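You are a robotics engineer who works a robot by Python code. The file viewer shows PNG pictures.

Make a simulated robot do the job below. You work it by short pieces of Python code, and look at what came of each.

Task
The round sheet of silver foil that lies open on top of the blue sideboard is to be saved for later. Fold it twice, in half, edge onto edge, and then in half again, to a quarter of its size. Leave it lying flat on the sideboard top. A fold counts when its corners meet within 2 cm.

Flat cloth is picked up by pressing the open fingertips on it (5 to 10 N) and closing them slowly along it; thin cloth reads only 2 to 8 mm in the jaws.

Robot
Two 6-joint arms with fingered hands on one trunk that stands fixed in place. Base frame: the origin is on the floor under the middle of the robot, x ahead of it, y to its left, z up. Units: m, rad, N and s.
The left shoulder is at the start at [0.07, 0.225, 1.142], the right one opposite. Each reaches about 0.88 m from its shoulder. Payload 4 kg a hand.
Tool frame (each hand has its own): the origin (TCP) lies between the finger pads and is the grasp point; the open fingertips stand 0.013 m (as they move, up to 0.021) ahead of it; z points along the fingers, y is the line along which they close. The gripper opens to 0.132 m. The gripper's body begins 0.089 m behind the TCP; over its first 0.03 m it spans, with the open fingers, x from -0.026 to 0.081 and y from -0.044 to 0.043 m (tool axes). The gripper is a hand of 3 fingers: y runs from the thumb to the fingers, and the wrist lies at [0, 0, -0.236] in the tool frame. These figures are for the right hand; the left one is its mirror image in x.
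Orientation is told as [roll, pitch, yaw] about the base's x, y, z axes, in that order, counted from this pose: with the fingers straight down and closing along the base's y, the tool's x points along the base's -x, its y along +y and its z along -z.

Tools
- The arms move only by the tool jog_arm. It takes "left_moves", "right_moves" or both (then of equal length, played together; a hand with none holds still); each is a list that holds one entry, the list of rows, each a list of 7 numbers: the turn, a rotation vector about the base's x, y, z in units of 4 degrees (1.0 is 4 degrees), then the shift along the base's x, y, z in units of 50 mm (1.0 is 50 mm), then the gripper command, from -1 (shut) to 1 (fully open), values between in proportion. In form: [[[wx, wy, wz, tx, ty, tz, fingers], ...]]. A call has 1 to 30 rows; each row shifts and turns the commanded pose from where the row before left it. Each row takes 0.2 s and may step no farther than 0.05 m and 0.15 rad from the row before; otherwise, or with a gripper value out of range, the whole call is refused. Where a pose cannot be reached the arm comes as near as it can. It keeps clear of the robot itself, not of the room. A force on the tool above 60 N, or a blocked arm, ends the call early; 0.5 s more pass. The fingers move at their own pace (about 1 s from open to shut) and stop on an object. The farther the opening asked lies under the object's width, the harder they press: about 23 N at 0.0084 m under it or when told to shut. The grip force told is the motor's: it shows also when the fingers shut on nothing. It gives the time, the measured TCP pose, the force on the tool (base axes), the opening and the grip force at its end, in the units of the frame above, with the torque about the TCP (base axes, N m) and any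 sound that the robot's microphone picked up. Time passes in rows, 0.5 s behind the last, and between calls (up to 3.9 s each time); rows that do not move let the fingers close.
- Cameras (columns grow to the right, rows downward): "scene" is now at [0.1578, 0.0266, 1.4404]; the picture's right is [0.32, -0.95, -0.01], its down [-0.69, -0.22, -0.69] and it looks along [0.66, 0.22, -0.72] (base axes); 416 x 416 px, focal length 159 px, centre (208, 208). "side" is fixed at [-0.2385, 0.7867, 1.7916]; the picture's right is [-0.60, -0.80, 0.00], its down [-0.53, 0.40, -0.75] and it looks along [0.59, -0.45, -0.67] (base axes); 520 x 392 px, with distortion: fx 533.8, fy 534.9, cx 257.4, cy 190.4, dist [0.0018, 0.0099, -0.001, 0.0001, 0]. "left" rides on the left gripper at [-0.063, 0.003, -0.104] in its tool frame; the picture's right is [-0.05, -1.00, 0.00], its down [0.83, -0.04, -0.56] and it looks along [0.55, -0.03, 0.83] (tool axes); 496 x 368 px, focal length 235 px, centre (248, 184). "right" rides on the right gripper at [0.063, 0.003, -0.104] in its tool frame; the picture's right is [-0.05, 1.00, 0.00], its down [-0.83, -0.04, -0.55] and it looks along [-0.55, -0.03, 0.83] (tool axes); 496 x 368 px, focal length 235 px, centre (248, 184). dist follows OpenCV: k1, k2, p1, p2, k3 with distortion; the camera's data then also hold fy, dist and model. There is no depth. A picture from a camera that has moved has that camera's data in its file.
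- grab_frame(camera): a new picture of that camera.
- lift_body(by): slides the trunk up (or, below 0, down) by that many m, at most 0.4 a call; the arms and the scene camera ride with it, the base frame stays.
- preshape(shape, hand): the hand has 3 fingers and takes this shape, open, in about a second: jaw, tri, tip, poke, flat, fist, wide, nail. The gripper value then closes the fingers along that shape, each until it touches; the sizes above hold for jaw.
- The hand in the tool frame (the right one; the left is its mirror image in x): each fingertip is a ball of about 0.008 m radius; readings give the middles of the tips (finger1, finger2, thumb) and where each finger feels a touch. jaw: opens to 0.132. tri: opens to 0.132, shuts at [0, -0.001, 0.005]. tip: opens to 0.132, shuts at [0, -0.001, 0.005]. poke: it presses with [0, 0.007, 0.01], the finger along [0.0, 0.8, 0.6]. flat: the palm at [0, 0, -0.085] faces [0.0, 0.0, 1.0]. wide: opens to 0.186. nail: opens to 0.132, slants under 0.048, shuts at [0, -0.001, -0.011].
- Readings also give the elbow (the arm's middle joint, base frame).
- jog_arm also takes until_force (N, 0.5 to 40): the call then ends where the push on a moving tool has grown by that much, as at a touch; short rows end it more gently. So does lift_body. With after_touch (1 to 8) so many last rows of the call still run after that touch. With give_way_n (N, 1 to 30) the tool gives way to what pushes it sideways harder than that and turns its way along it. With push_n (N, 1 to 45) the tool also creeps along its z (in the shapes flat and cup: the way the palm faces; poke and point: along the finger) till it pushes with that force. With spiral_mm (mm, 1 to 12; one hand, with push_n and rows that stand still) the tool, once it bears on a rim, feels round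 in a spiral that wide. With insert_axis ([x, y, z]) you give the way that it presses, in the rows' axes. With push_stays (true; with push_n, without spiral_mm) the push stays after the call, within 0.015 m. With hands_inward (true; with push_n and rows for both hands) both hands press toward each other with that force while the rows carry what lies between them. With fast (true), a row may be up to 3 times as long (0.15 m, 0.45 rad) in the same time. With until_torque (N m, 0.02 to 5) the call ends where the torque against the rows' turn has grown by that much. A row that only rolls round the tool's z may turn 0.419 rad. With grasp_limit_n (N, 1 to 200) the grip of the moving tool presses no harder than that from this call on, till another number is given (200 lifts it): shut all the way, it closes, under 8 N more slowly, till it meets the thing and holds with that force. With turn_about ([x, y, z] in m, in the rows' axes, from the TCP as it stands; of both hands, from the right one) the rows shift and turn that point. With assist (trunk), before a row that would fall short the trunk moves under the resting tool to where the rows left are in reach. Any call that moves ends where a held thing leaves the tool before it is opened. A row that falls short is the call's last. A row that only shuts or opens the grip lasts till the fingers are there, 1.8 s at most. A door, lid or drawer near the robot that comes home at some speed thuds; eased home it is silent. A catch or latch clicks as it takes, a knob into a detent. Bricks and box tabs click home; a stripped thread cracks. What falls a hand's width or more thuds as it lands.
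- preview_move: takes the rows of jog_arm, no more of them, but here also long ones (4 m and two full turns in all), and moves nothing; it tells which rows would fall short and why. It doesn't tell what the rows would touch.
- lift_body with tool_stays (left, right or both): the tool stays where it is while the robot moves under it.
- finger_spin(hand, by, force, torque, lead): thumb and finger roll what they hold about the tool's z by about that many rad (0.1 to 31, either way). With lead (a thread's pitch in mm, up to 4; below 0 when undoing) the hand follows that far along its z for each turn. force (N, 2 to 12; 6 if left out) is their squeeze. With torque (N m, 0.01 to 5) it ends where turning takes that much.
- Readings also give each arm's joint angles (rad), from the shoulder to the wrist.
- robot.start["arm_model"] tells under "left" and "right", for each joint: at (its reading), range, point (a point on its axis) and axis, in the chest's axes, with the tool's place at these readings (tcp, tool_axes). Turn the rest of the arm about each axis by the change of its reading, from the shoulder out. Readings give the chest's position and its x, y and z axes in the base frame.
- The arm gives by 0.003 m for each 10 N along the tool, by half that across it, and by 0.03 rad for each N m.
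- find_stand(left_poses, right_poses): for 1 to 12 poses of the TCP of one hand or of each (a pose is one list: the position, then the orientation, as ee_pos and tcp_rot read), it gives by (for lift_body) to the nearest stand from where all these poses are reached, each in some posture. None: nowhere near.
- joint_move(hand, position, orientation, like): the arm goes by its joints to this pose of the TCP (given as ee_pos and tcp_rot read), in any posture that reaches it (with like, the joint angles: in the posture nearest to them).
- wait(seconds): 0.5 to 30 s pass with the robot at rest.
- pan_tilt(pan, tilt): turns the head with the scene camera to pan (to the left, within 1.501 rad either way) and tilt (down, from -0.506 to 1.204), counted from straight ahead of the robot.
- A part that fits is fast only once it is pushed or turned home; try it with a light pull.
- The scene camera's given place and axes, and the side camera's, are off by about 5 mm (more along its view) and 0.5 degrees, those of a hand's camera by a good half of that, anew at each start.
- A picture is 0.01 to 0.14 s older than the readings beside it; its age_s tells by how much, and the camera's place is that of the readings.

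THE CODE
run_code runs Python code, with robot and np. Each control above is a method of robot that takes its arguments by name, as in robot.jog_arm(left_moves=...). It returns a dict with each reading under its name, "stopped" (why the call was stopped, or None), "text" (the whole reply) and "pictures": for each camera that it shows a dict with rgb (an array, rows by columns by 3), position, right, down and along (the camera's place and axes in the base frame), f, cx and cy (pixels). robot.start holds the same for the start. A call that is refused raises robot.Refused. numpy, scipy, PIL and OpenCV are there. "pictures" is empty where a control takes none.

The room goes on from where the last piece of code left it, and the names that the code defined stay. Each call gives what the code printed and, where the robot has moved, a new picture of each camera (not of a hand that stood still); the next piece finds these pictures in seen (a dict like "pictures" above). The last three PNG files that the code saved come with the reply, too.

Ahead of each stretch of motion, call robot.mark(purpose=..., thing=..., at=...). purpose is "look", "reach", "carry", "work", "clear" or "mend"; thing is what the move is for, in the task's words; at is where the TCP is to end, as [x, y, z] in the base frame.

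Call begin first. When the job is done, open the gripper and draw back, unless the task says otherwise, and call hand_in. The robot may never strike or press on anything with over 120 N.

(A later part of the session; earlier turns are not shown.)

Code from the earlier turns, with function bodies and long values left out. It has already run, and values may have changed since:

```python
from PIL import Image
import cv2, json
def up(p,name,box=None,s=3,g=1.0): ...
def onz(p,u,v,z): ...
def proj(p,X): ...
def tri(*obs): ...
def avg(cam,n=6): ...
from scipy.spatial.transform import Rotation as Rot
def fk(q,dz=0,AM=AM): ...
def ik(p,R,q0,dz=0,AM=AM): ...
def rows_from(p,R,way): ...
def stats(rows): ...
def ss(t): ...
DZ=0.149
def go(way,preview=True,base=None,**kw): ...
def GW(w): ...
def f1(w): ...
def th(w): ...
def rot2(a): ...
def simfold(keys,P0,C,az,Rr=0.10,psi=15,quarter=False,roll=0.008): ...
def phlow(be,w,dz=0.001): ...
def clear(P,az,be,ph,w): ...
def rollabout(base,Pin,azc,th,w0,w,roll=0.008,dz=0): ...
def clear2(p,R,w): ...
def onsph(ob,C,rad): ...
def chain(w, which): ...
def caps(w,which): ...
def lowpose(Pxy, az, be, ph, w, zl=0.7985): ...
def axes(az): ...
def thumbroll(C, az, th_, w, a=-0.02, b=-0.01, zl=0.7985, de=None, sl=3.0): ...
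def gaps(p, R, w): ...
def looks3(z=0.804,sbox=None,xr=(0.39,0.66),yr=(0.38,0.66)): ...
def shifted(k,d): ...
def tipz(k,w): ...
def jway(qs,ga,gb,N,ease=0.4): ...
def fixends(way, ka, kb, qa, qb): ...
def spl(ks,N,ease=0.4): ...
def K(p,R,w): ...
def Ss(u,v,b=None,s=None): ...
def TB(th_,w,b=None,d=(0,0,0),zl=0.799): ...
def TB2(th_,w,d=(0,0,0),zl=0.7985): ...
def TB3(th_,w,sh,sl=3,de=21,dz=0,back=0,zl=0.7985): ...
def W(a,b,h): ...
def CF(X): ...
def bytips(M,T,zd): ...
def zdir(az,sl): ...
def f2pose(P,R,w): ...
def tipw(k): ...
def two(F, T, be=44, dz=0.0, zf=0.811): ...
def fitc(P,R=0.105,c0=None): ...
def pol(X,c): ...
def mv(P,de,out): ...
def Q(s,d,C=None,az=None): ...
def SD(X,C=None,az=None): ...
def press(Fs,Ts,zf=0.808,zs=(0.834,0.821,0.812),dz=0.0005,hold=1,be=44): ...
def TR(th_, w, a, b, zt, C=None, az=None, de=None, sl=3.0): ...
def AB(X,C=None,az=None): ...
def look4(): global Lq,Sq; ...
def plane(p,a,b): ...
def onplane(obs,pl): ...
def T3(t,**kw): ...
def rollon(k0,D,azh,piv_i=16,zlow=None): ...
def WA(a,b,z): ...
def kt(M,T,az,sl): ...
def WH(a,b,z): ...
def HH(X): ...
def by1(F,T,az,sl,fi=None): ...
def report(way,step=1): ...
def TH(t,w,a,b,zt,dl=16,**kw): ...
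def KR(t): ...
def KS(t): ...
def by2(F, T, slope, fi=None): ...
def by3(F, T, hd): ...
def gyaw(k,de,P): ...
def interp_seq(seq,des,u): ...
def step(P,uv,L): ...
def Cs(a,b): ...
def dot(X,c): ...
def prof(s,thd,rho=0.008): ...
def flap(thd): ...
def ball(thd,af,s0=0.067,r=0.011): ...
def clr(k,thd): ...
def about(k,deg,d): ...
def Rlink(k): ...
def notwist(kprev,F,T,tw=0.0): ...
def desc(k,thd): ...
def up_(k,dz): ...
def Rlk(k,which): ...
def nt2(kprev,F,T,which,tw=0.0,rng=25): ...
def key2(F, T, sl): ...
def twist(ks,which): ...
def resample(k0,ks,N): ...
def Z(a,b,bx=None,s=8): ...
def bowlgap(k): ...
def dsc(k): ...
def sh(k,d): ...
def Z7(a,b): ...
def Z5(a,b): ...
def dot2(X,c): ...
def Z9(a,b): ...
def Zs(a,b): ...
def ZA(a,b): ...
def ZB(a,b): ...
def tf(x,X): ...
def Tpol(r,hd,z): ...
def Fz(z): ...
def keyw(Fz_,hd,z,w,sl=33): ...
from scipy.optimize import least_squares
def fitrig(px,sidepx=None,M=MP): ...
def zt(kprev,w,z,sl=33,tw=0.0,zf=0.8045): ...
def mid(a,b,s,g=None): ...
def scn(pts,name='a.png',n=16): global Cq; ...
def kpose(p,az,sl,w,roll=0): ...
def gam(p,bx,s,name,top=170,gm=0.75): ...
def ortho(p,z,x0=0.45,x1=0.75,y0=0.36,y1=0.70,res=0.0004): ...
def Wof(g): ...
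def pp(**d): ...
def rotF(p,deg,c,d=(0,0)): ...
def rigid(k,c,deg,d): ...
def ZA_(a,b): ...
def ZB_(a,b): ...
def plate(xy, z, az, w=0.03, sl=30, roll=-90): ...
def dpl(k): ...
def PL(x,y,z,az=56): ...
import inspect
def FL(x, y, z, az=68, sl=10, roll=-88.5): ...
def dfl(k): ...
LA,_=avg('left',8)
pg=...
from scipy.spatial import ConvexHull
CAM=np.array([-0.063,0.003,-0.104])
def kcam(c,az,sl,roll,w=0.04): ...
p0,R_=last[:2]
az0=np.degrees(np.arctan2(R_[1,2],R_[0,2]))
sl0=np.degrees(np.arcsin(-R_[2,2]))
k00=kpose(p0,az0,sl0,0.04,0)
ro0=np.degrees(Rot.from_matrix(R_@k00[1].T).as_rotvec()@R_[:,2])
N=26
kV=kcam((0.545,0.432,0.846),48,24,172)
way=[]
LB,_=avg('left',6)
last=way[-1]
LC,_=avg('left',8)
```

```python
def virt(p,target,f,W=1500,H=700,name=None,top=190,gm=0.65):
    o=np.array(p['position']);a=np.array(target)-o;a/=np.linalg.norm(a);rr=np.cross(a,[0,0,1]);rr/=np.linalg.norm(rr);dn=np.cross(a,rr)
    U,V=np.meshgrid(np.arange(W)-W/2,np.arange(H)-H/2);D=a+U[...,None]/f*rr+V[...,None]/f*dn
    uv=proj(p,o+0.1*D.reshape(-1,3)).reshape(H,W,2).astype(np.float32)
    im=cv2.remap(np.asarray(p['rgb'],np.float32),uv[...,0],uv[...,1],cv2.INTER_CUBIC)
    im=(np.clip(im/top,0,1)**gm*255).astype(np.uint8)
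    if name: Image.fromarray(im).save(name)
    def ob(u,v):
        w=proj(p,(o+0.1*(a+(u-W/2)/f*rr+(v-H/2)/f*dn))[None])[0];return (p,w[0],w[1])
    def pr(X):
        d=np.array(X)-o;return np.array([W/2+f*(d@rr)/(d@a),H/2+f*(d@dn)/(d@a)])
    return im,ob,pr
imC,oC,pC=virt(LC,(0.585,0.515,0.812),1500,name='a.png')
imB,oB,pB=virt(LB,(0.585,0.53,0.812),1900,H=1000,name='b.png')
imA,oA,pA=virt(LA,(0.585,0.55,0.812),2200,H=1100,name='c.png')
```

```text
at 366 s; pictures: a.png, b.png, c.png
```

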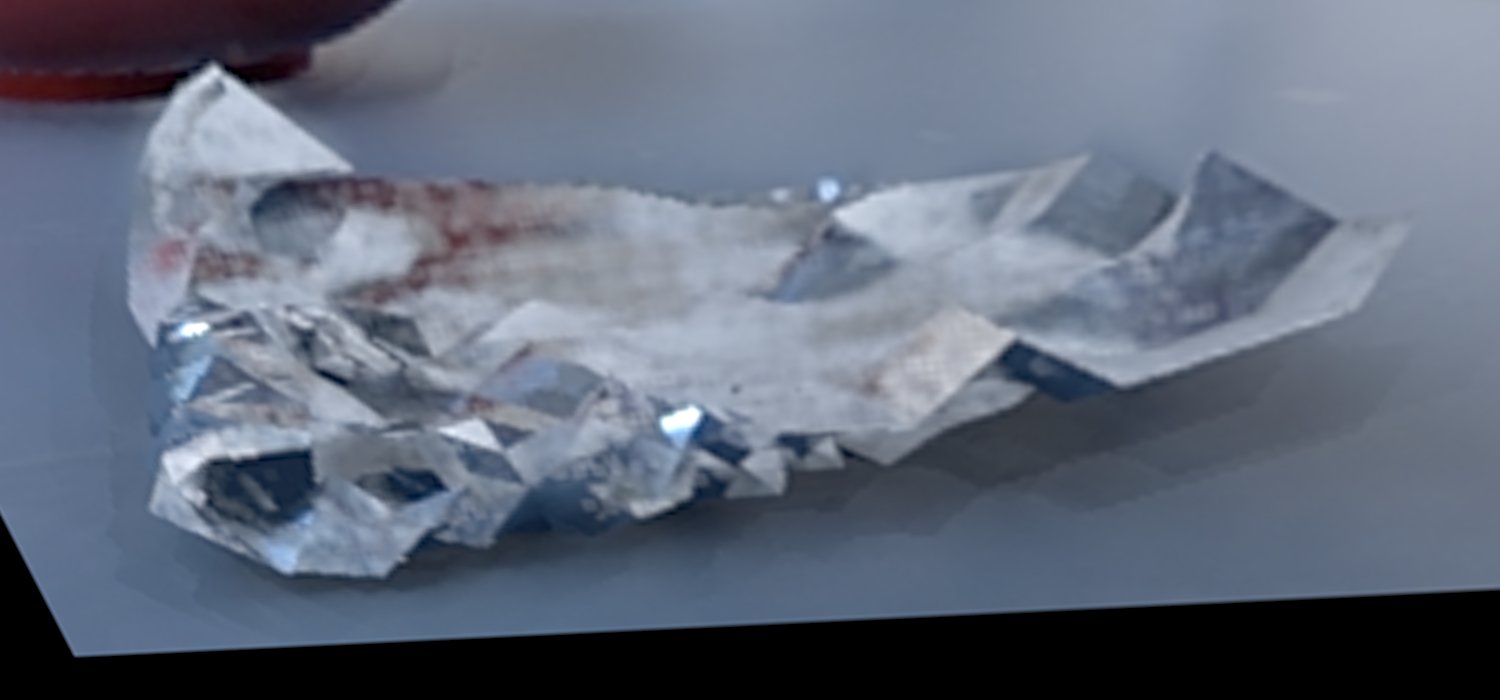

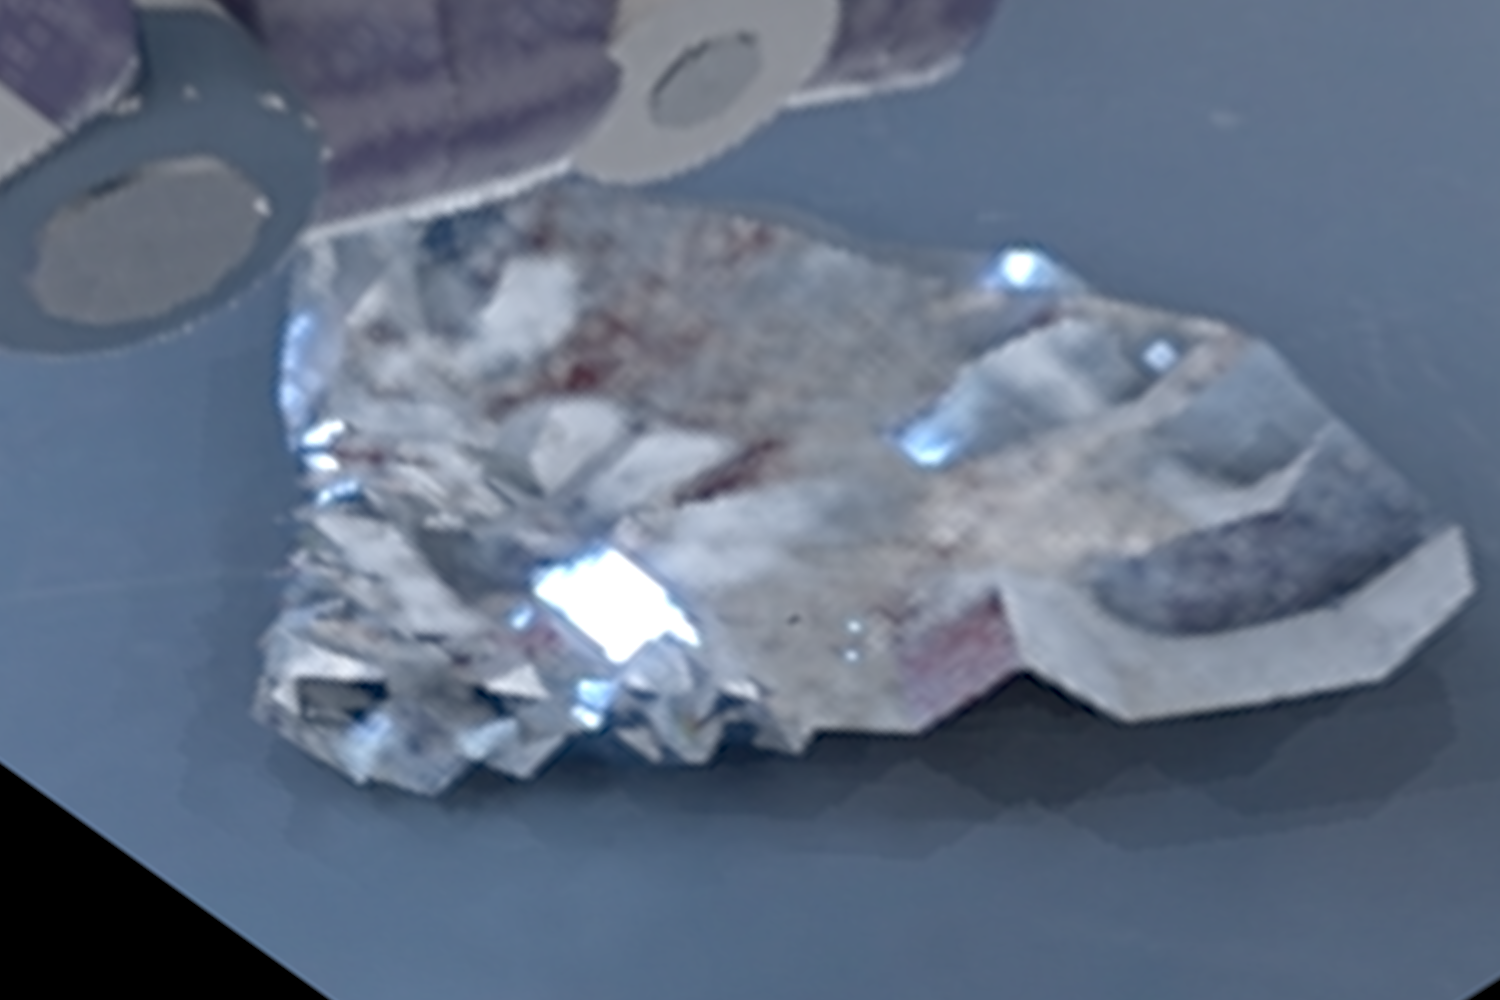

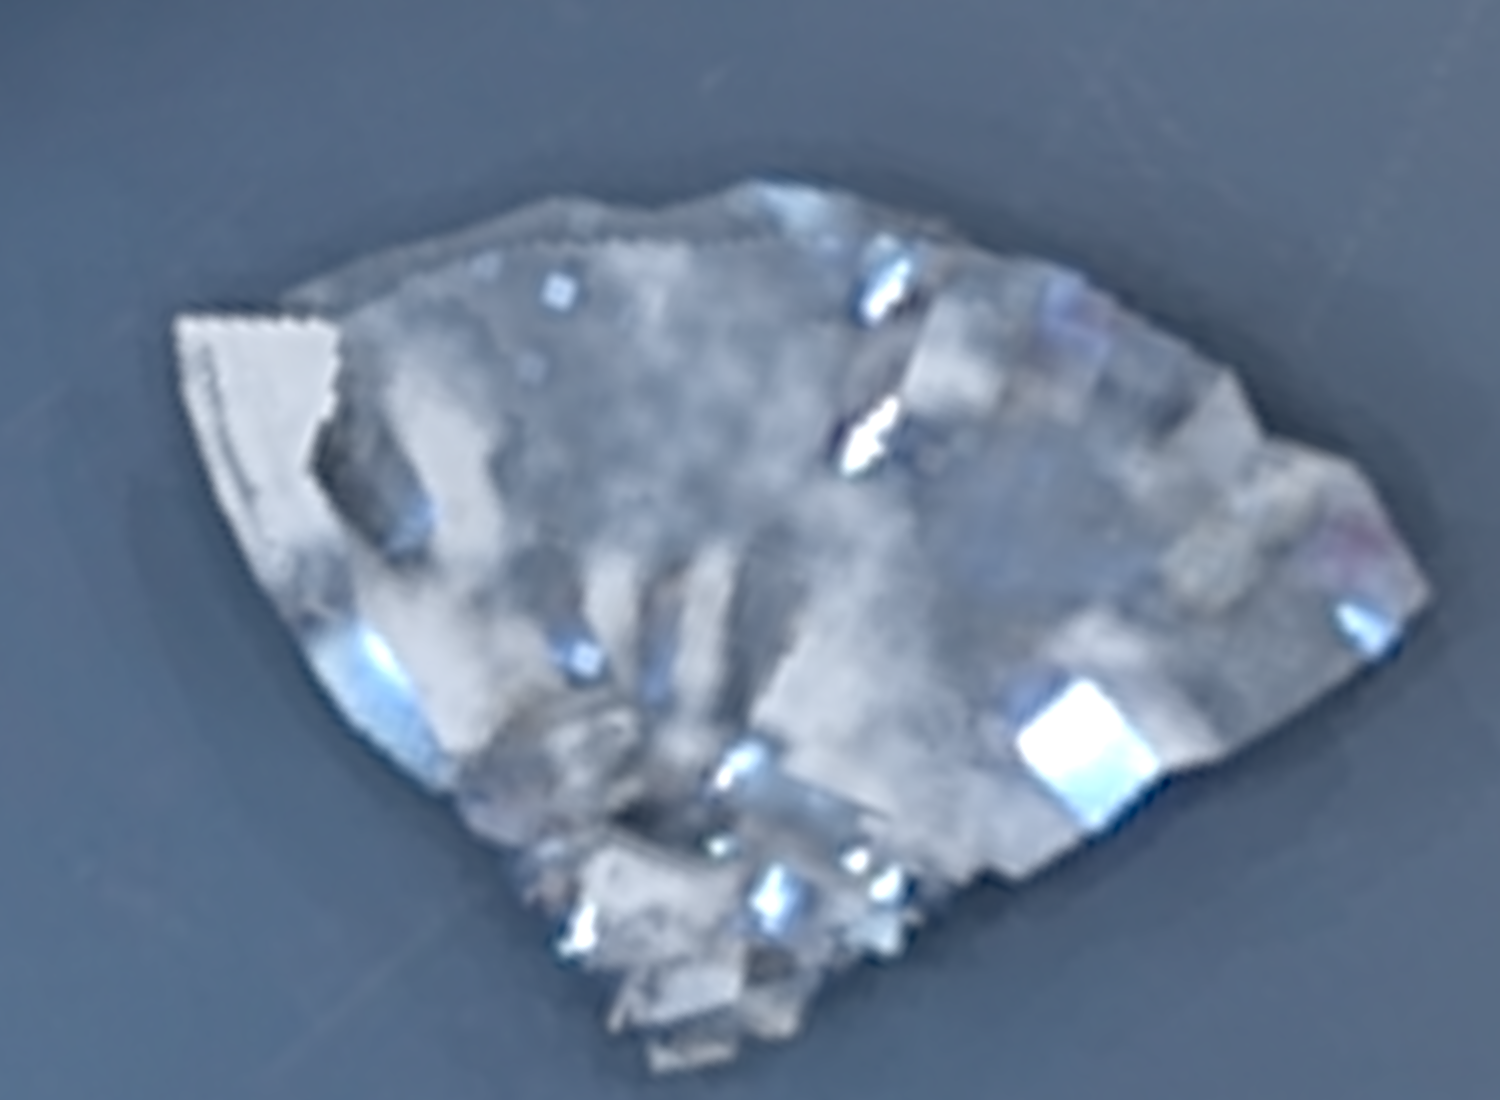

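```python
F_={'T':[oC(214,62),oA(177,318)],'T2':[oC(352,168),oA(335,322)],
'e1':[oC(1410,222),oB(1455,527),oA(1355,465)],'e2':[oC(1358,305),oB(1473,585),oA(1430,590)],'e1b':[oC(1410,222),oB(1473,585),oA(1430,590)],'e2b':[oC(1358,305),oB(1385,678),oA(1385,655)],
'e0':[oC(1338,222),oB(1435,525)],'e00':[oC(1338,222),oB(1455,527),oA(1355,465)],
'f1':[oC(1120,387),oB(1130,720),oA(1215,762)],'f2':[oC(1013,340),oB(1025,672),oA(1160,765)],'f3':[oC(885,463),oB(918,730),oA(1020,878)],
'r1':[oC(1213,152),oB(1330,425),oA(1265,437)],'r2':[oC(1090,153),oB(1255,340),oA(1228,370)],'pk':[oC(958,308),oB(1003,572),oA(1085,680)],
'ap':[oC(150,508),oB(253,712),oA(652,1070)],'ap2':[oC(388,578),oB(438,795),oA(797,1030)],'ap3':[oC(288,572),oB(360,785)],'apt':[oC(312,450),oB(385,683)],'ap4':[oC(485,422),oB(530,667)]}
PT={}
for n,o in F_.items():
    X,e=tri(*o);PT[n]=X;print(n,X.round(4),np.round(e,4))
for z in (0.804,0.807,0.81): print(z,onz(*oC(1035,392),z).round(3),onz(*oC(950,420),z).round(3),onz(*oC(1075,400),z).round(3))
```

```text
T [0.56   0.6044 0.8192] [0.0015 0.0015]
T2 [0.573  0.5992 0.8071] [0.0014 0.0014]
e1 [0.6363 0.5126 0.8149] [0.0041 0.0009 0.0033]
e2 [0.6298 0.503  0.8147] [0.0029 0.003  0.0015]
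e1b [0.6286 0.501  0.8193] [0.0002 0.0008 0.001 ]
e2b [0.6228 0.4994 0.814 ] [0.0007 0.0007 0.0011]
e0 [0.6328 0.5113 0.8163] [0.0002 0.0002]
e00 [0.6354 0.5142 0.8145] [0.0009 0.0008 0.0015]
f1 [0.6057 0.5032 0.8094] [0.0011 0.0013 0.0022]
f2 [0.5997 0.5068 0.8124] [0.001  0.0008 0.0012]
f3 [0.589  0.5079 0.8055] [0.0023 0.0041 0.0063]
r1 [0.6285 0.5219 0.8194] [0.001  0.0004 0.0011]
r2 [0.6273 0.5314 0.8197] [0.0027 0.0014 0.003 ]
pk [0.6015 0.5176 0.8116] [0.0014 0.0005 0.0018]
ap [0.5457 0.52   0.8056] [0.0011 0.0004 0.0012]
ap2 [0.5585 0.5136 0.801 ] [0.0011 0.0004 0.0011]
ap3 [0.5534 0.5117 0.8041] [0.0001 0.0001]
apt [0.556  0.5156 0.8099] [0.0001 0.0001]
ap4 [0.5664 0.5149 0.8102] [0.0003 0.0003]
0.804 [0.61  0.517 0.804] [0.601 0.515 0.804] [0.612 0.514 0.804]
0.807 [0.605 0.511 0.807] [0.597 0.509 0.807] [0.607 0.508 0.807]
0.81 [0.601 0.505 0.81 ] [0.593 0.503 0.81 ] [0.603 0.502 0.81 ]
at 366 s; pictures: none, as the robot has not moved
```

```python
def armgap(k,q0=(1.5,0.3,0,1.2,0.9,1.0,-1.3)):
    q,e=ik(k[0],k[1],np.array(q0),DZ);P=fk(q,DZ)[2]
    X=np.vstack([np.linspace(P[3],P[4],8),np.linspace(P[4],P[5],12)])
    d=np.linalg.norm(np.maximum(np.maximum(np.array((0.505,-0.3,0.8))-X,X-np.array((0.8,0.256,1.07))),0),axis=1)
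    return q.round(2),round(e,4),round(d.min(),3)
def clr(k,w,zf=0.82):
    # least heights of fingers, thumb and of a 3.6 cm camera cube
    o=[]
    for n in ('f1','f2','t'):
        F=caps(w,n);X=k[0]+F[:,:3]@k[1].T;o.append((X[:,2]-F[:,3]).min())
    return np.round(o,3).tolist()
for c,az,ro in (((0.642,0.44,0.845),64,152),((0.645,0.445,0.845),62,155),((0.65,0.45,0.845),62,155),((0.66,0.46,0.845),66,150)):
    k=kcam(c,az,22,ro);print(c,k[0].round(3),armgap(k),gaps(k[0],k[1],0.04),clr(k,0.04))
    o=np.array(c);Rc=k[1];al=Rc@np.array([0.55,-0.03,0.83]);rt=Rc@np.array([-0.05,-1,0]);dn=Rc@np.array([0.83,-0.04,-0.56])
    print([(np.array([248,184])+235*np.array([(X-o)@rt,(X-o)@dn])/((X-o)@al)).round().tolist() for X in (PT['e1b'],np.array([0.632,0.522,0.806]),PT['f1'],PT['r2'])])
```

```text
(0.642, 0.44, 0.845) [0.664 0.559 0.856] (array([ 1.43,  0.26,  0.  ,  0.92,  1.12,  0.87, -1.54]), np.float64(0.0), np.float64(0.083)) ([0.049, 0.068, 0.047, 0.046, 0.005, 0.07], 0.045) [0.849, 0.868, 0.834]
[[405.0, 105.0], [388.0, 80.0], [526.0, 112.0], [370.0, 132.0]]
(0.645, 0.445, 0.845) [0.674 0.562 0.858] (array([ 1.42,  0.27,  0.  ,  0.89,  1.08,  0.84, -1.6 ]), np.float64(0.0), np.float64(0.088)) ([0.049, 0.069, 0.051, 0.049, 0.006, 0.071], 0.052) [0.849, 0.869, 0.837]
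[[449.0, 97.0], [420.0, 72.0], [605.0, 97.0], [399.0, 130.0]]
(0.65, 0.45, 0.845) [0.679 0.567 0.858] (array([ 1.4 ,  0.27,  0.  ,  0.84,  1.11,  0.82, -1.63]), np.float64(0.0), np.float64(0.091)) ([0.049, 0.069, 0.051, 0.049, 0.006, 0.071], 0.057) [0.849, 0.869, 0.837]
[[495.0, 98.0], [449.0, 70.0], [681.0, 99.0], [422.0, 134.0]]
(0.66, 0.46, 0.845) [0.676 0.58  0.855] (array([ 1.35,  0.27,  0.  ,  0.72,  1.25,  0.82, -1.65]), np.float64(0.0), np.float64(0.091)) ([0.049, 0.068, 0.045, 0.044, 0.004, 0.069], 0.062) [0.849, 0.868, 0.831]
[[568.0, 128.0], [482.0, 86.0], [760.0, 149.0], [439.0, 152.0]]
at 366 s; pictures: none, as the robot has not moved
```

```python
kW=kcam((0.636,0.440,0.846),63,22,158);print(armgap(kW),gaps(kW[0],kW[1],0.04),clr(kW,0.04))
robot.mark(purpose="look",thing="lower corner of the folded foil",at=kW[0].tolist())
way=[mid(last,kW,ss(i/8)) for i in range(1,9)]
print([gaps(k[0],k[1],0.04)[0][4] for k in way])
r=go(way,base=last[:2],until_force=None) if False else go(way,base=last[:2]);last=way[-1]
LD,_=avg('left',8);Lq=LD;print(LD['position'])
imD,oD,pD=virt(LD,(0.622,0.515,0.812),1100,name='a.png')
up(LD,'b.png',s=2.8,g=1.6)
```

```text
(array([ 1.45,  0.26,  0.  ,  0.95,  1.08,  0.87, -1.63]), np.float64(0.0), np.float64(0.084)) ([0.05, 0.07, 0.055, 0.052, 0.008, 0.074], 0.044) [0.85, 0.87, 0.841]
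[0.015, 0.013, 0.012, 0.01, 0.009, 0.009, 0.008, 0.008]
stopped: None
time 369.0; ee_pos [0.6661, 0.5557, 0.8612]; tcp_rot [0.748, 1.033, -1.204]; wrist_force [-0.2, -1.0, -0.2]; torque [0.04, 0.0, 0.02]; width 0.0388; grasp_force 0.1; fingertips [[-0.0123, 0.0264, 0.0037], [0.0112, 0.0282, 0.0051], [0.0, -0.029, 0.0034]]; joint angles [1.44, 0.253, 0.0, 0.929, 1.114, 0.876, -1.644]; chest position [0.023, 0.0003, 1.2915]
tips [[0.6935, 0.5454, 0.8584], [0.6913, 0.5573, 0.8787], [0.6416, 0.5667, 0.8498]]
  > left joints allow a turn about the tool's z of: [1.222, -4.712]
[0.6378 0.4372 0.8479]
at 369 s; pictures: scene, left, side, a.png, b.png
```

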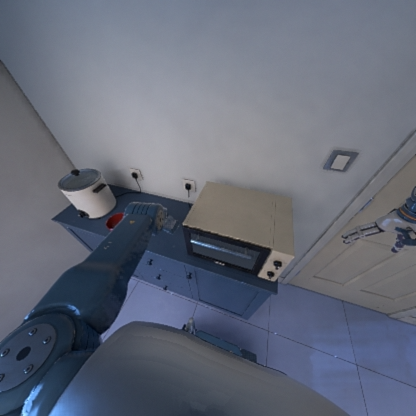

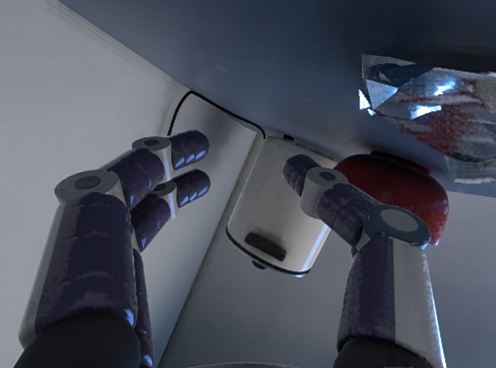

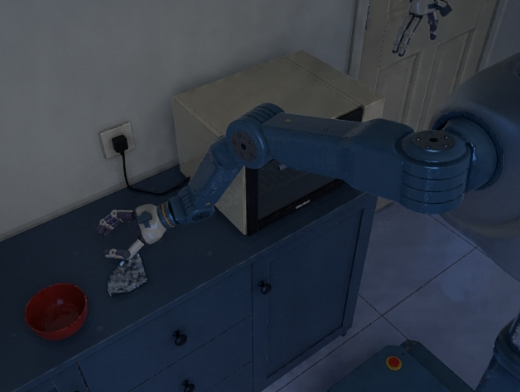

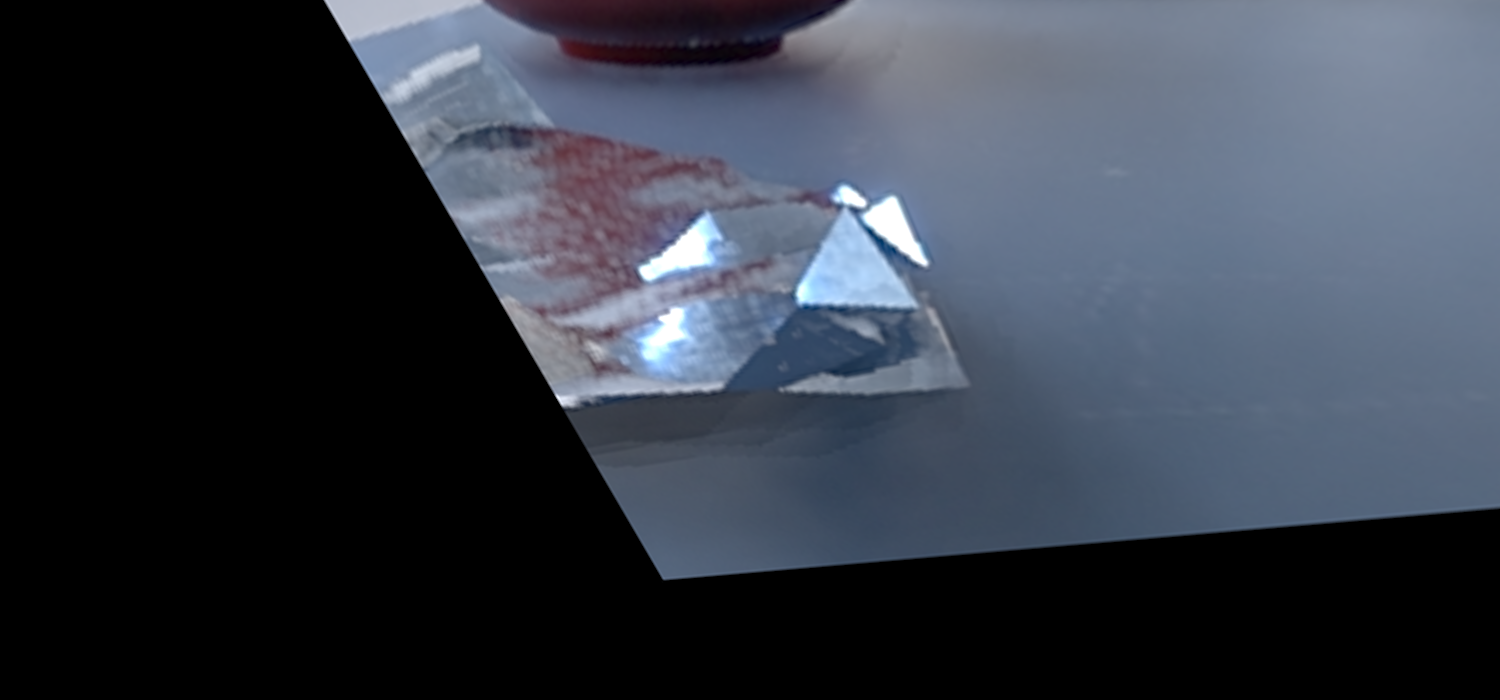

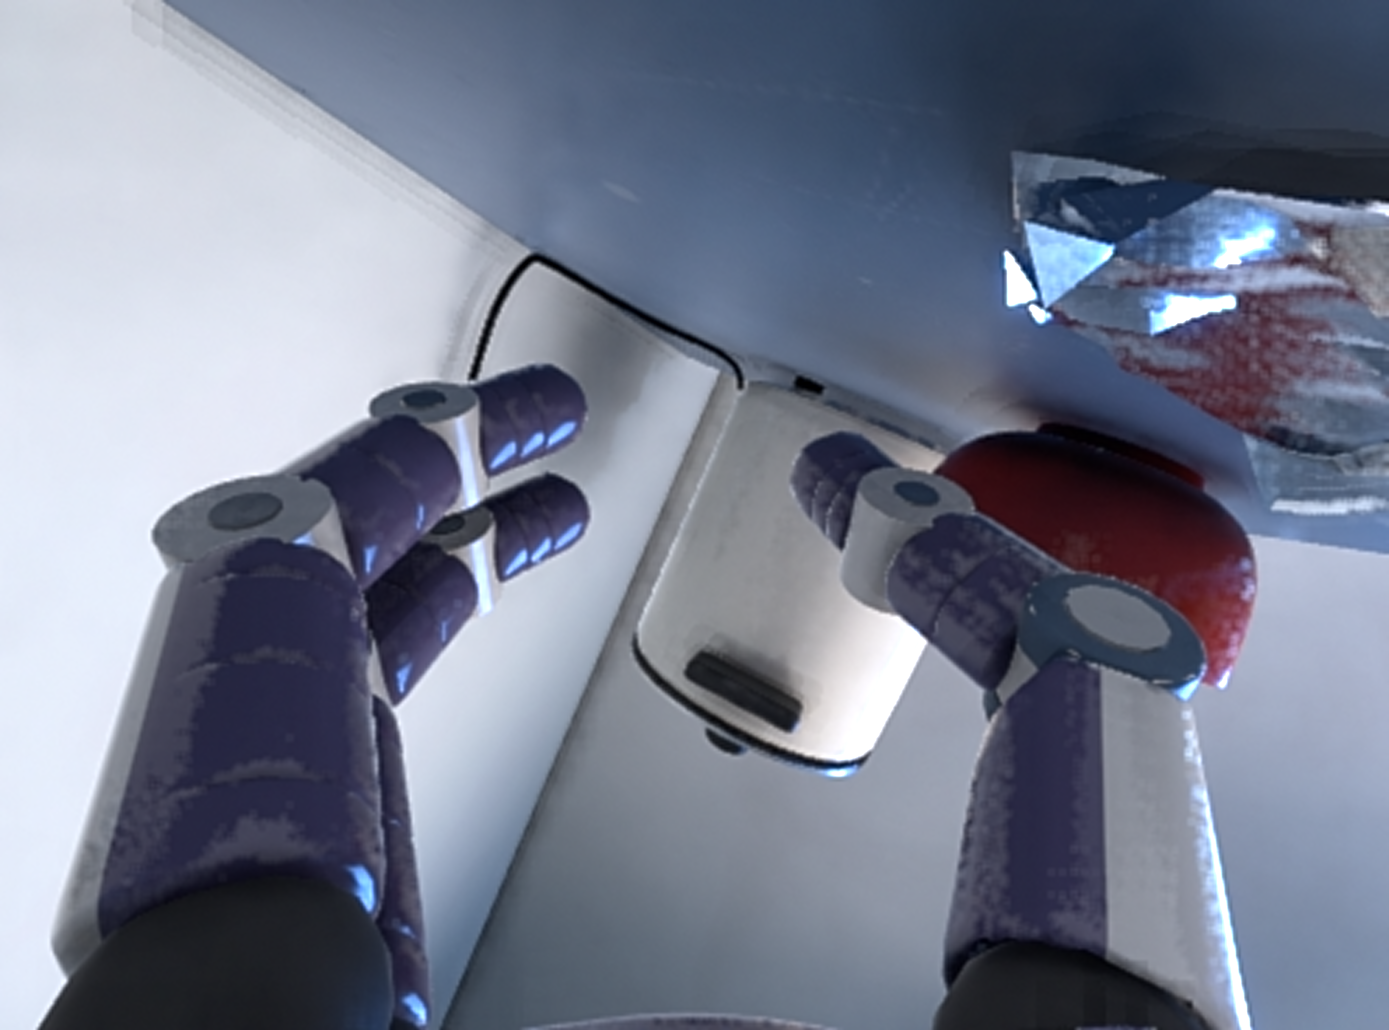

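```python
imD2,oD2,pD2=virt(LD,(0.628,0.512,0.814),2600,H=1000,name='a.png',top=170,gm=0.55)
for n in ('e1b','e2b','e00','r1','r2','f1','f2','T','T2'): print(n,pD(PT[n]).round(),pD2(PT[n]).round())
for z in (0.801,0.804,0.807,0.81,0.813): 
    X=onz(*oD(968,386),z);print(z,X.round(4),np.linalg.norm(X-PT['e1b']).round(4),'C',pC(X).round(),'B',pB(X).round(),'A',pA(X).round(),onz(*oD(780,390),z).round(3))
```

```text
e1b [807. 343.] [718. 489.]
e2b [714. 418.] [503. 673.]
e00 [922. 339.] [987. 470.]
r1 [846. 239.] [802. 241.]
r2 [845. 201.] [798. 152.]
f1 [501. 428.] [-11. 714.]
f2 [441. 365.] [-161.  567.]
T [481.  50.] [ -86. -193.]
T2 [552. 137.] [93. 12.]
0.801 [0.6395 0.5348 0.801 ] 0.0399 C [1180.  308.] B [1344.  504.] A [1218.  354.] [0.622 0.53  0.801]
0.804 [0.6393 0.5285 0.804 ] 0.0333 C [1228.  297.] B [1382.  517.] A [1267.  382.] [0.623 0.524 0.804]
0.807 [0.6392 0.5223 0.807 ] 0.0268 C [1281.  285.] B [1422.  532.] A [1317.  412.] [0.624 0.518 0.807]
0.81 [0.6391 0.516  0.81  ] 0.0206 C [1339.  272.] B [1466.  548.] A [1370.  443.] [0.625 0.512 0.81 ]
0.813 [0.639  0.5098 0.813 ] 0.015 C [1403.  257.] B [1515.  566.] A [1424.  475.] [0.626 0.506 0.813]
at 369 s; pictures: a.png
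```

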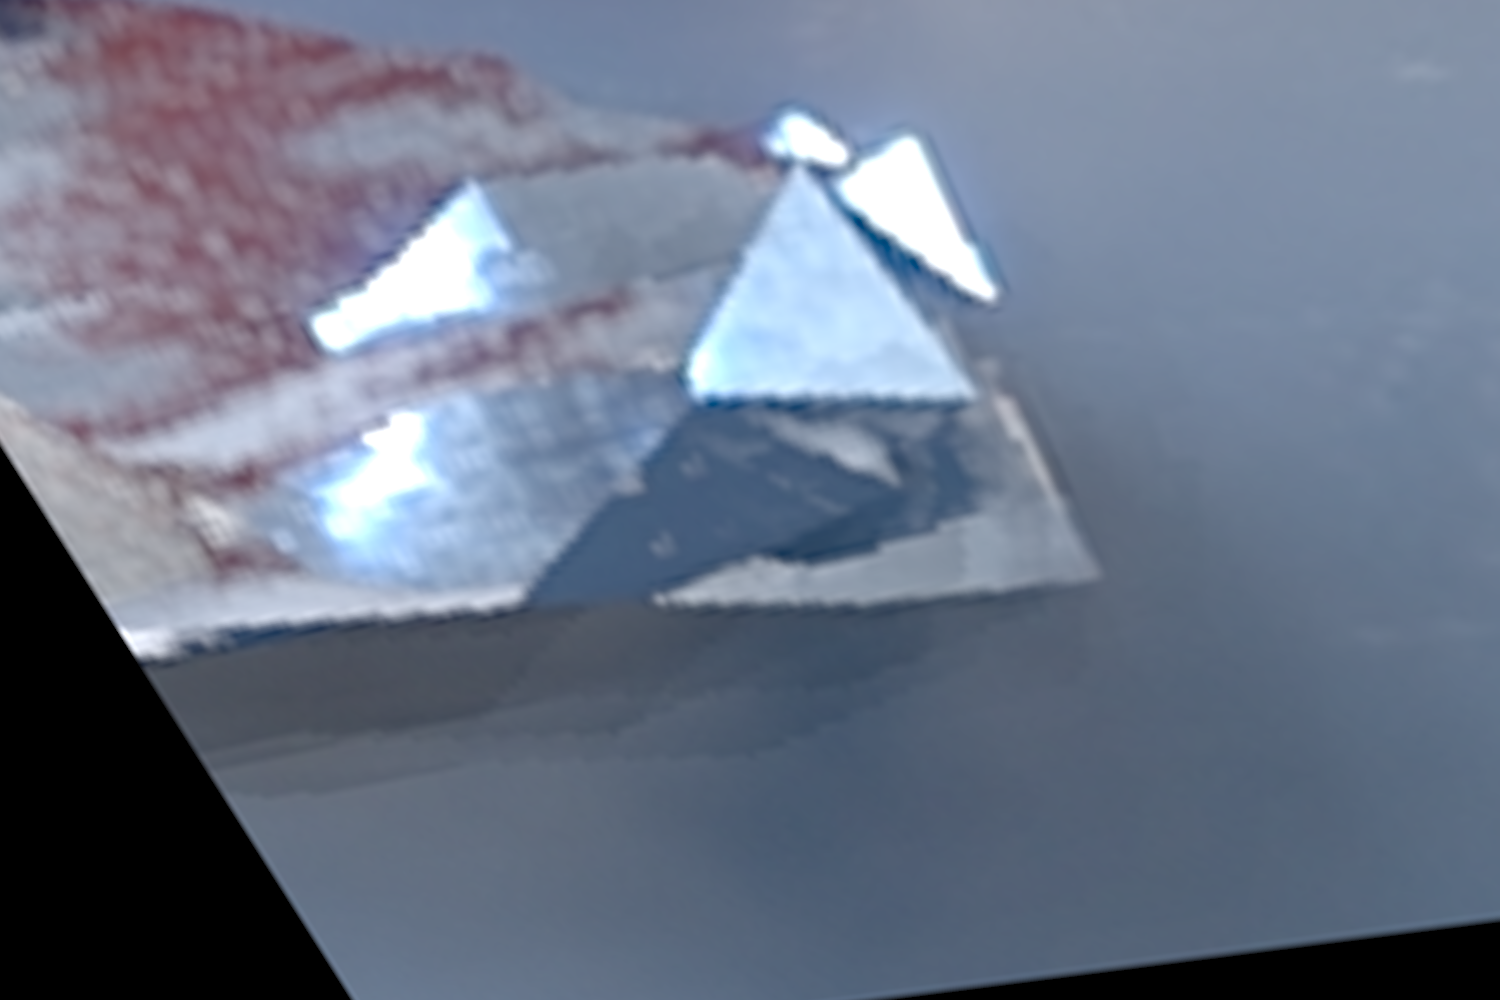

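```python
F2={'T':[oC(214,62),oA(177,318),oD(478,45)],'T2':[oC(352,168),oA(335,322),oD(553,125)],
'E':[oC(1410,222),oB(1473,585),oA(1430,590),oD2(692,400)],'e2b':[oC(1358,305),oB(1385,678),oA(1385,655),oD2(527,603)],
'e00':[oC(1338,222),oB(1455,527),oA(1355,465),oD2(978,400)],
'f1':[oC(1120,387),oB(1130,720),oA(1215,762)],'f2':[oC(1013,340),oB(1025,672),oA(1160,765)],
'r1':[oC(1213,152),oB(1330,425),oD2(800,168)],'pk':[oC(958,308),oB(1003,572),oA(1085,680)],
'ap':[oC(150,508),oB(253,712),oA(652,1070)],'ap2':[oC(388,578),oB(438,795),oA(797,1030)],'ap3':[oC(288,572),oB(360,785)],'apt':[oC(312,450),oB(385,683)],'ap4':[oC(485,422),oB(530,667)]}
def adj(p,x):
    M=np.array([p['right'],p['down'],p['along']],float).T;M2=M@Rot.from_rotvec(x[3:6]).as_matrix()
    q=dict(p);q['position']=np.array(p['position'])+M@x[:3];q['right'],q['down'],q['along']=M2.T;return q
def res(x):
    o=[]
    for n,ob in F2.items():
        X,e=tri(*[(adj(p,x),u,v) for p,u,v in ob])
        for p,u,v in ob: o+=list((proj(adj(p,x),X[None])[0]-[u,v])/0.8)
    return np.r_[o,x[:3]/0.003,x[3:]/0.005]
s=least_squares(res,np.zeros(6),loss='soft_l1',x_scale=0.003);XC=s.x;print(XC.round(4),np.abs(res(XC)).mean(),np.abs(res(0*XC)).mean())
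def tri2(*ob): return tri(*[(adj(p,XC),u,v) for p,u,v in ob])
def onz2(p,u,v,z): return onz(adj(p,XC),u,v,z)
for n,o in F2.items():
    X,e=tri2(*o);PT[n]=X;print(n,X.round(4),np.round(e,4))
print('r2',tri2(oC(1090,153),oA(1228,370),oD2(910,135)),tri2(oA(1228,370),oD2(997,300)),tri2(oA(1265,437),oD2(997,300)),tri2(oC(1090,153),oB(1255,340),oD2(795,112)))
for z in (0.802,0.804,0.806,0.808,0.81):
    X=onz2(*oD2(1102,577),z);print(z,X.round(4),np.linalg.norm(X-PT['E']).round(4),onz2(*oD2(655,600),z).round(3),onz2(*oC(1035,392),z).round(3),onz2(*oC(950,420),z).round(3))
```

```text
[-0.0024 -0.     -0.0047 -0.0059  0.0271 -0.0236] 1.11738499460976 1.7882120358679143
T [0.5567 0.6011 0.816 ] [0.0007 0.0005 0.0009]
T2 [0.5704 0.5957 0.8046] [0.0004 0.0003 0.0002]
E [0.6282 0.4973 0.8199] [0.0009 0.0008 0.0003 0.0004]
e2b [0.6231 0.4959 0.814 ] [0.0009 0.0008 0.0003 0.0004]
e00 [0.6351 0.5109 0.8148] [0.0006 0.0011 0.0003 0.0003]
f1 [0.6054 0.499  0.8091] [0.0006 0.0012 0.0012]
f2 [0.5992 0.5026 0.8118] [0.0008 0.001  0.0003]
r1 [0.6277 0.5183 0.8197] [0.0004 0.0008 0.0006]
pk [0.6008 0.5136 0.8109] [0.0005 0.0003 0.0008]
ap [0.5441 0.5149 0.8034] [0.0007 0.0005 0.0006]
ap2 [0.5573 0.5083 0.7993] [0.0007 0.0005 0.0005]
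ap3 [0.5518 0.5064 0.8024] [0.0001 0.0001]
apt [0.5542 0.5107 0.8081] [0.0001 0.0001]
ap4 [0.5648 0.5104 0.8086] [0. 0.]
r2 (array([0.62907949, 0.52924866, 0.81790247]), [0.004675479844610417, 0.003516008888576124, 0.001857495532170184]) (array([0.63441428, 0.52730458, 0.81240127]), [0.0004021732614913253, 0.00040217326149155755]) (array([0.6330721 , 0.51990649, 0.81422102]), [0.002272173380365668, 0.0022721733803659316]) (array([0.62636335, 0.53240411, 0.8175431 ]), [0.0009920241411379108, 0.001015241329423356, 0.0006475268460485277])
0.802 [0.6397 0.5254 0.802 ] 0.0352 [0.623 0.52  0.802] [0.611 0.516 0.802] [0.601 0.514 0.802]
0.804 [0.6397 0.5214 0.804 ] 0.031 [0.623 0.516 0.804] [0.608 0.512 0.804] [0.599 0.51  0.804]
0.806 [0.6397 0.5173 0.806 ] 0.0269 [0.624 0.512 0.806] [0.605 0.508 0.806] [0.596 0.506 0.806]
0.808 [0.6396 0.5132 0.808 ] 0.0229 [0.625 0.508 0.808] [0.602 0.504 0.808] [0.594 0.502 0.808]
0.81 [0.6396 0.5092 0.81  ] 0.0192 [0.626 0.505 0.81 ] [0.599 0.5   0.81 ] [0.591 0.498 0.81 ]
at 369 s; pictures: none, as the robot has not moved
```

```python
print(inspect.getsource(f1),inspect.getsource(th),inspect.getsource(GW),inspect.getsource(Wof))
def keyU(T,F,sl,fi=None):
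    # camera under the hand: thumb tip T, finger1 tip F, slope sl
    fi=fi or f1;T=np.array(T,float);F=np.array(F,float);d=F-T;L=np.linalg.norm(d)
    ws_=np.linspace(0,0.13,1301);w=ws_[np.argmin([abs(np.linalg.norm(fi(x)-th(x))-L) for x in ws_])]
    v=fi(w)-th(w);R0_=Rot.align_vectors([d/L],[v/np.linalg.norm(v)])[0].as_matrix()
    an=np.arange(0,360,0.1);Rs=Rot.from_rotvec(np.outer(np.radians(an),d/L)).as_matrix()@R0_
    c=np.abs(np.degrees(np.arcsin(-Rs[:,2,2]))-sl)+100*(Rs[:,0,2]<0);R=Rs[c.argmin()]
    return T-R@th(w),R,GW(w)
def du(k):
    w=Wof(k[2]);z=k[1][:,2]
    print('w',round(w,4),'az',np.degrees(np.arctan2(z[1],z[0])).round(1),'tips',tipw(k).round(4).tolist(),armgap(k,(1.9,0.7,0,1.6,0,0.6,-1.8)),gaps(k[0],k[1],w),bowlgap(k),'cam',(k[0]+k[1]@CAM).round(3))
for sl in (50,58,66):
    du(keyU((0.617,0.553,0.809),(0.627,0.483,0.819),sl));du(keyU((0.617,0.553,0.809),(0.627,0.505,0.810),sl))
```

```text
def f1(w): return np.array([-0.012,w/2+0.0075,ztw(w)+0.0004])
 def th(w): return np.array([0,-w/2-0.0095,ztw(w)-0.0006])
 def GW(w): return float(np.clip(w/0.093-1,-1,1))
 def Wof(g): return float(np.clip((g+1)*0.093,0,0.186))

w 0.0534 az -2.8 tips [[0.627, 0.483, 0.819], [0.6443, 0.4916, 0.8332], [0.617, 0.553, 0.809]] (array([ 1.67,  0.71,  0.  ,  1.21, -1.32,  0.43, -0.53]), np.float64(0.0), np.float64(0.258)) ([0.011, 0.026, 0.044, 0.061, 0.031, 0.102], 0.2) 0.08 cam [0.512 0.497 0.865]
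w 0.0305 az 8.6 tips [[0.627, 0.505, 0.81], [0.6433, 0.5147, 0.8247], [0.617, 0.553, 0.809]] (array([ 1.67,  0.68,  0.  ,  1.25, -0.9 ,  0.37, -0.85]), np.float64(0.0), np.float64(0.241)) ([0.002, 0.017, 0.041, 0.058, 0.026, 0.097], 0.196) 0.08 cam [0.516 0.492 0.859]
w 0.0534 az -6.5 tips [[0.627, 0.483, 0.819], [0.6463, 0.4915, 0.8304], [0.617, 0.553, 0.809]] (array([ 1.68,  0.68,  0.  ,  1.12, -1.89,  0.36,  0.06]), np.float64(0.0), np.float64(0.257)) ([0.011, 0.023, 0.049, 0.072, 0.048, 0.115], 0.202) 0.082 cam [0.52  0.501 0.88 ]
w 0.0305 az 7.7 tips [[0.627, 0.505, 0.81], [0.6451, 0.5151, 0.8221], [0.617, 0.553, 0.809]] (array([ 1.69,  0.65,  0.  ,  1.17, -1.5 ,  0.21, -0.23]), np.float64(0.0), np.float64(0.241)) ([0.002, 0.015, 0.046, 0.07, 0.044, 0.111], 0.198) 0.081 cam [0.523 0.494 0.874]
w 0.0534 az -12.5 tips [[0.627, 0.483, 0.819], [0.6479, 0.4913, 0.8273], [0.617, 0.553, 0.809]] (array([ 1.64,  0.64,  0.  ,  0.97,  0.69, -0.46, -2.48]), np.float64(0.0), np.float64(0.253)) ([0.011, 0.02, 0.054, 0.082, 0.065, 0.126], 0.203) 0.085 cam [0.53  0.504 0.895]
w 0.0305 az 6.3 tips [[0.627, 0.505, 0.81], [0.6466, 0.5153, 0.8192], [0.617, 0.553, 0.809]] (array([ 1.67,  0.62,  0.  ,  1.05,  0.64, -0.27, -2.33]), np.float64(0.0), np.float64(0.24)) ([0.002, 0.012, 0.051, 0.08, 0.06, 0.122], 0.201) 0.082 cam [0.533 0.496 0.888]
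at 369 s; pictures: none, as the robot has not moved
```

```python
kP=keyU((0.617,0.553,0.809),(0.627,0.482,0.819),47);du(kP)
kH=up_(kP,0.018)
km=mid(last,kH,0.5);km=up_(km,0.012)
way=spl([last,km,kH],14)
for k in way[::2]: print(armgap(k,(1.6,0.5,0,1.2,0,0.6,-1.3)),gaps(k[0],k[1],Wof(k[2])),clr(k,Wof(k[2])))
print(stats(rows_from(*last[:2],way)))
robot.mark(purpose="mend",thing="flap corner of the folded foil",at=kP[0].tolist())
r=go(way,base=last[:2]);last=way[-1]
look4();LE,_=avg('left',6)
imE,oE,pE=virt(LE,(0.622,0.525,0.815),1500,H=900,name='a.png')
print({n:pE(PT[n]).round().tolist() for n in ('E','e2b','e00','r1','f1','T2')})
```

```text
w 0.0544 az -1.8 tips [[0.627, 0.482, 0.819], [0.6435, 0.4905, 0.8342], [0.617, 0.553, 0.809]] (array([ 1.66,  0.71,  0.  ,  1.23, -1.17,  0.48, -0.68]), np.float64(0.0), np.float64(0.257)) ([0.011, 0.027, 0.042, 0.056, 0.024, 0.096], 0.199) 0.081 cam [0.509 0.496 0.859]
(array([ 1.49,  0.28,  0.  ,  1.03,  0.98,  0.86, -1.58]), np.float64(0.0), np.float64(0.091)) ([0.05, 0.071, 0.057, 0.055, 0.011, 0.078], 0.05) [0.85, 0.871, 0.841]
(array([ 1.57,  0.34,  0.  ,  1.19,  0.73,  0.83, -1.48]), np.float64(0.0), np.float64(0.112)) ([0.052, 0.072, 0.063, 0.063, 0.019, 0.087], 0.066) [0.852, 0.872, 0.843]
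(array([ 1.65,  0.43,  0.  ,  1.33,  0.43,  0.78, -1.42]), np.float64(0.0), np.float64(0.141)) ([0.052, 0.072, 0.069, 0.071, 0.029, 0.099], 0.09) [0.852, 0.872, 0.844]
(array([ 1.71,  0.53,  0.  ,  1.41,  0.11,  0.71, -1.37]), np.float64(0.0), np.float64(0.174)) ([0.05, 0.069, 0.073, 0.078, 0.037, 0.108], 0.122) [0.85, 0.869, 0.842]
(array([ 1.75,  0.63,  0.  ,  1.42, -0.23,  0.6 , -1.29]), np.float64(0.0), np.float64(0.208)) ([0.045, 0.063, 0.071, 0.08, 0.041, 0.113], 0.158) [0.845, 0.863, 0.837]
(array([ 1.76,  0.7 ,  0.  ,  1.38, -0.61,  0.5 , -1.11]), np.float64(0.0), np.float64(0.236)) ([0.038, 0.055, 0.067, 0.078, 0.042, 0.115], 0.182) [0.838, 0.855, 0.829]
(array([ 1.74,  0.74,  0.  ,  1.32, -1.02,  0.45, -0.84]), np.float64(0.0), np.float64(0.256)) ([0.032, 0.047, 0.062, 0.076, 0.042, 0.114], 0.197) [0.832, 0.847, 0.822]
n 14 max turn 0.103 max step 0.0058
stopped: None
time 372.5; ee_pos [0.6228, 0.5177, 0.8394]; tcp_rot [0.34, 0.679, -2.659]; wrist_force [1.0, 0.0, 0.1]; torque [0.0, 0.01, -0.02]; width 0.0535; grasp_force 0.0; fingertips [[-0.0113, 0.0352, 0.0047], [0.0121, 0.0349, 0.0052], [0.0, -0.0362, 0.0041]]; joint angles [1.733, 0.744, 0.0, 1.286, -1.201, 0.447, -0.691]; chest position [0.0229, 0.0002, 1.2915]
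tips [[0.6271, 0.4807, 0.838], [0.6435, 0.4894, 0.8522], [0.6165, 0.5514, 0.827]]
  > left joints allow a turn about the tool's z of: [2.443, -3.491]
{'E': [1079.0, 410.0], 'e2b': [1084.0, 501.0], 'e00': [934.0, 407.0], 'r1': [840.0, 384.0], 'f1': [1015.0, 662.0], 'T2': [-356.0, 767.0]}
at 373 s; pictures: scene, left, side, b.png, c.png, a.png
```

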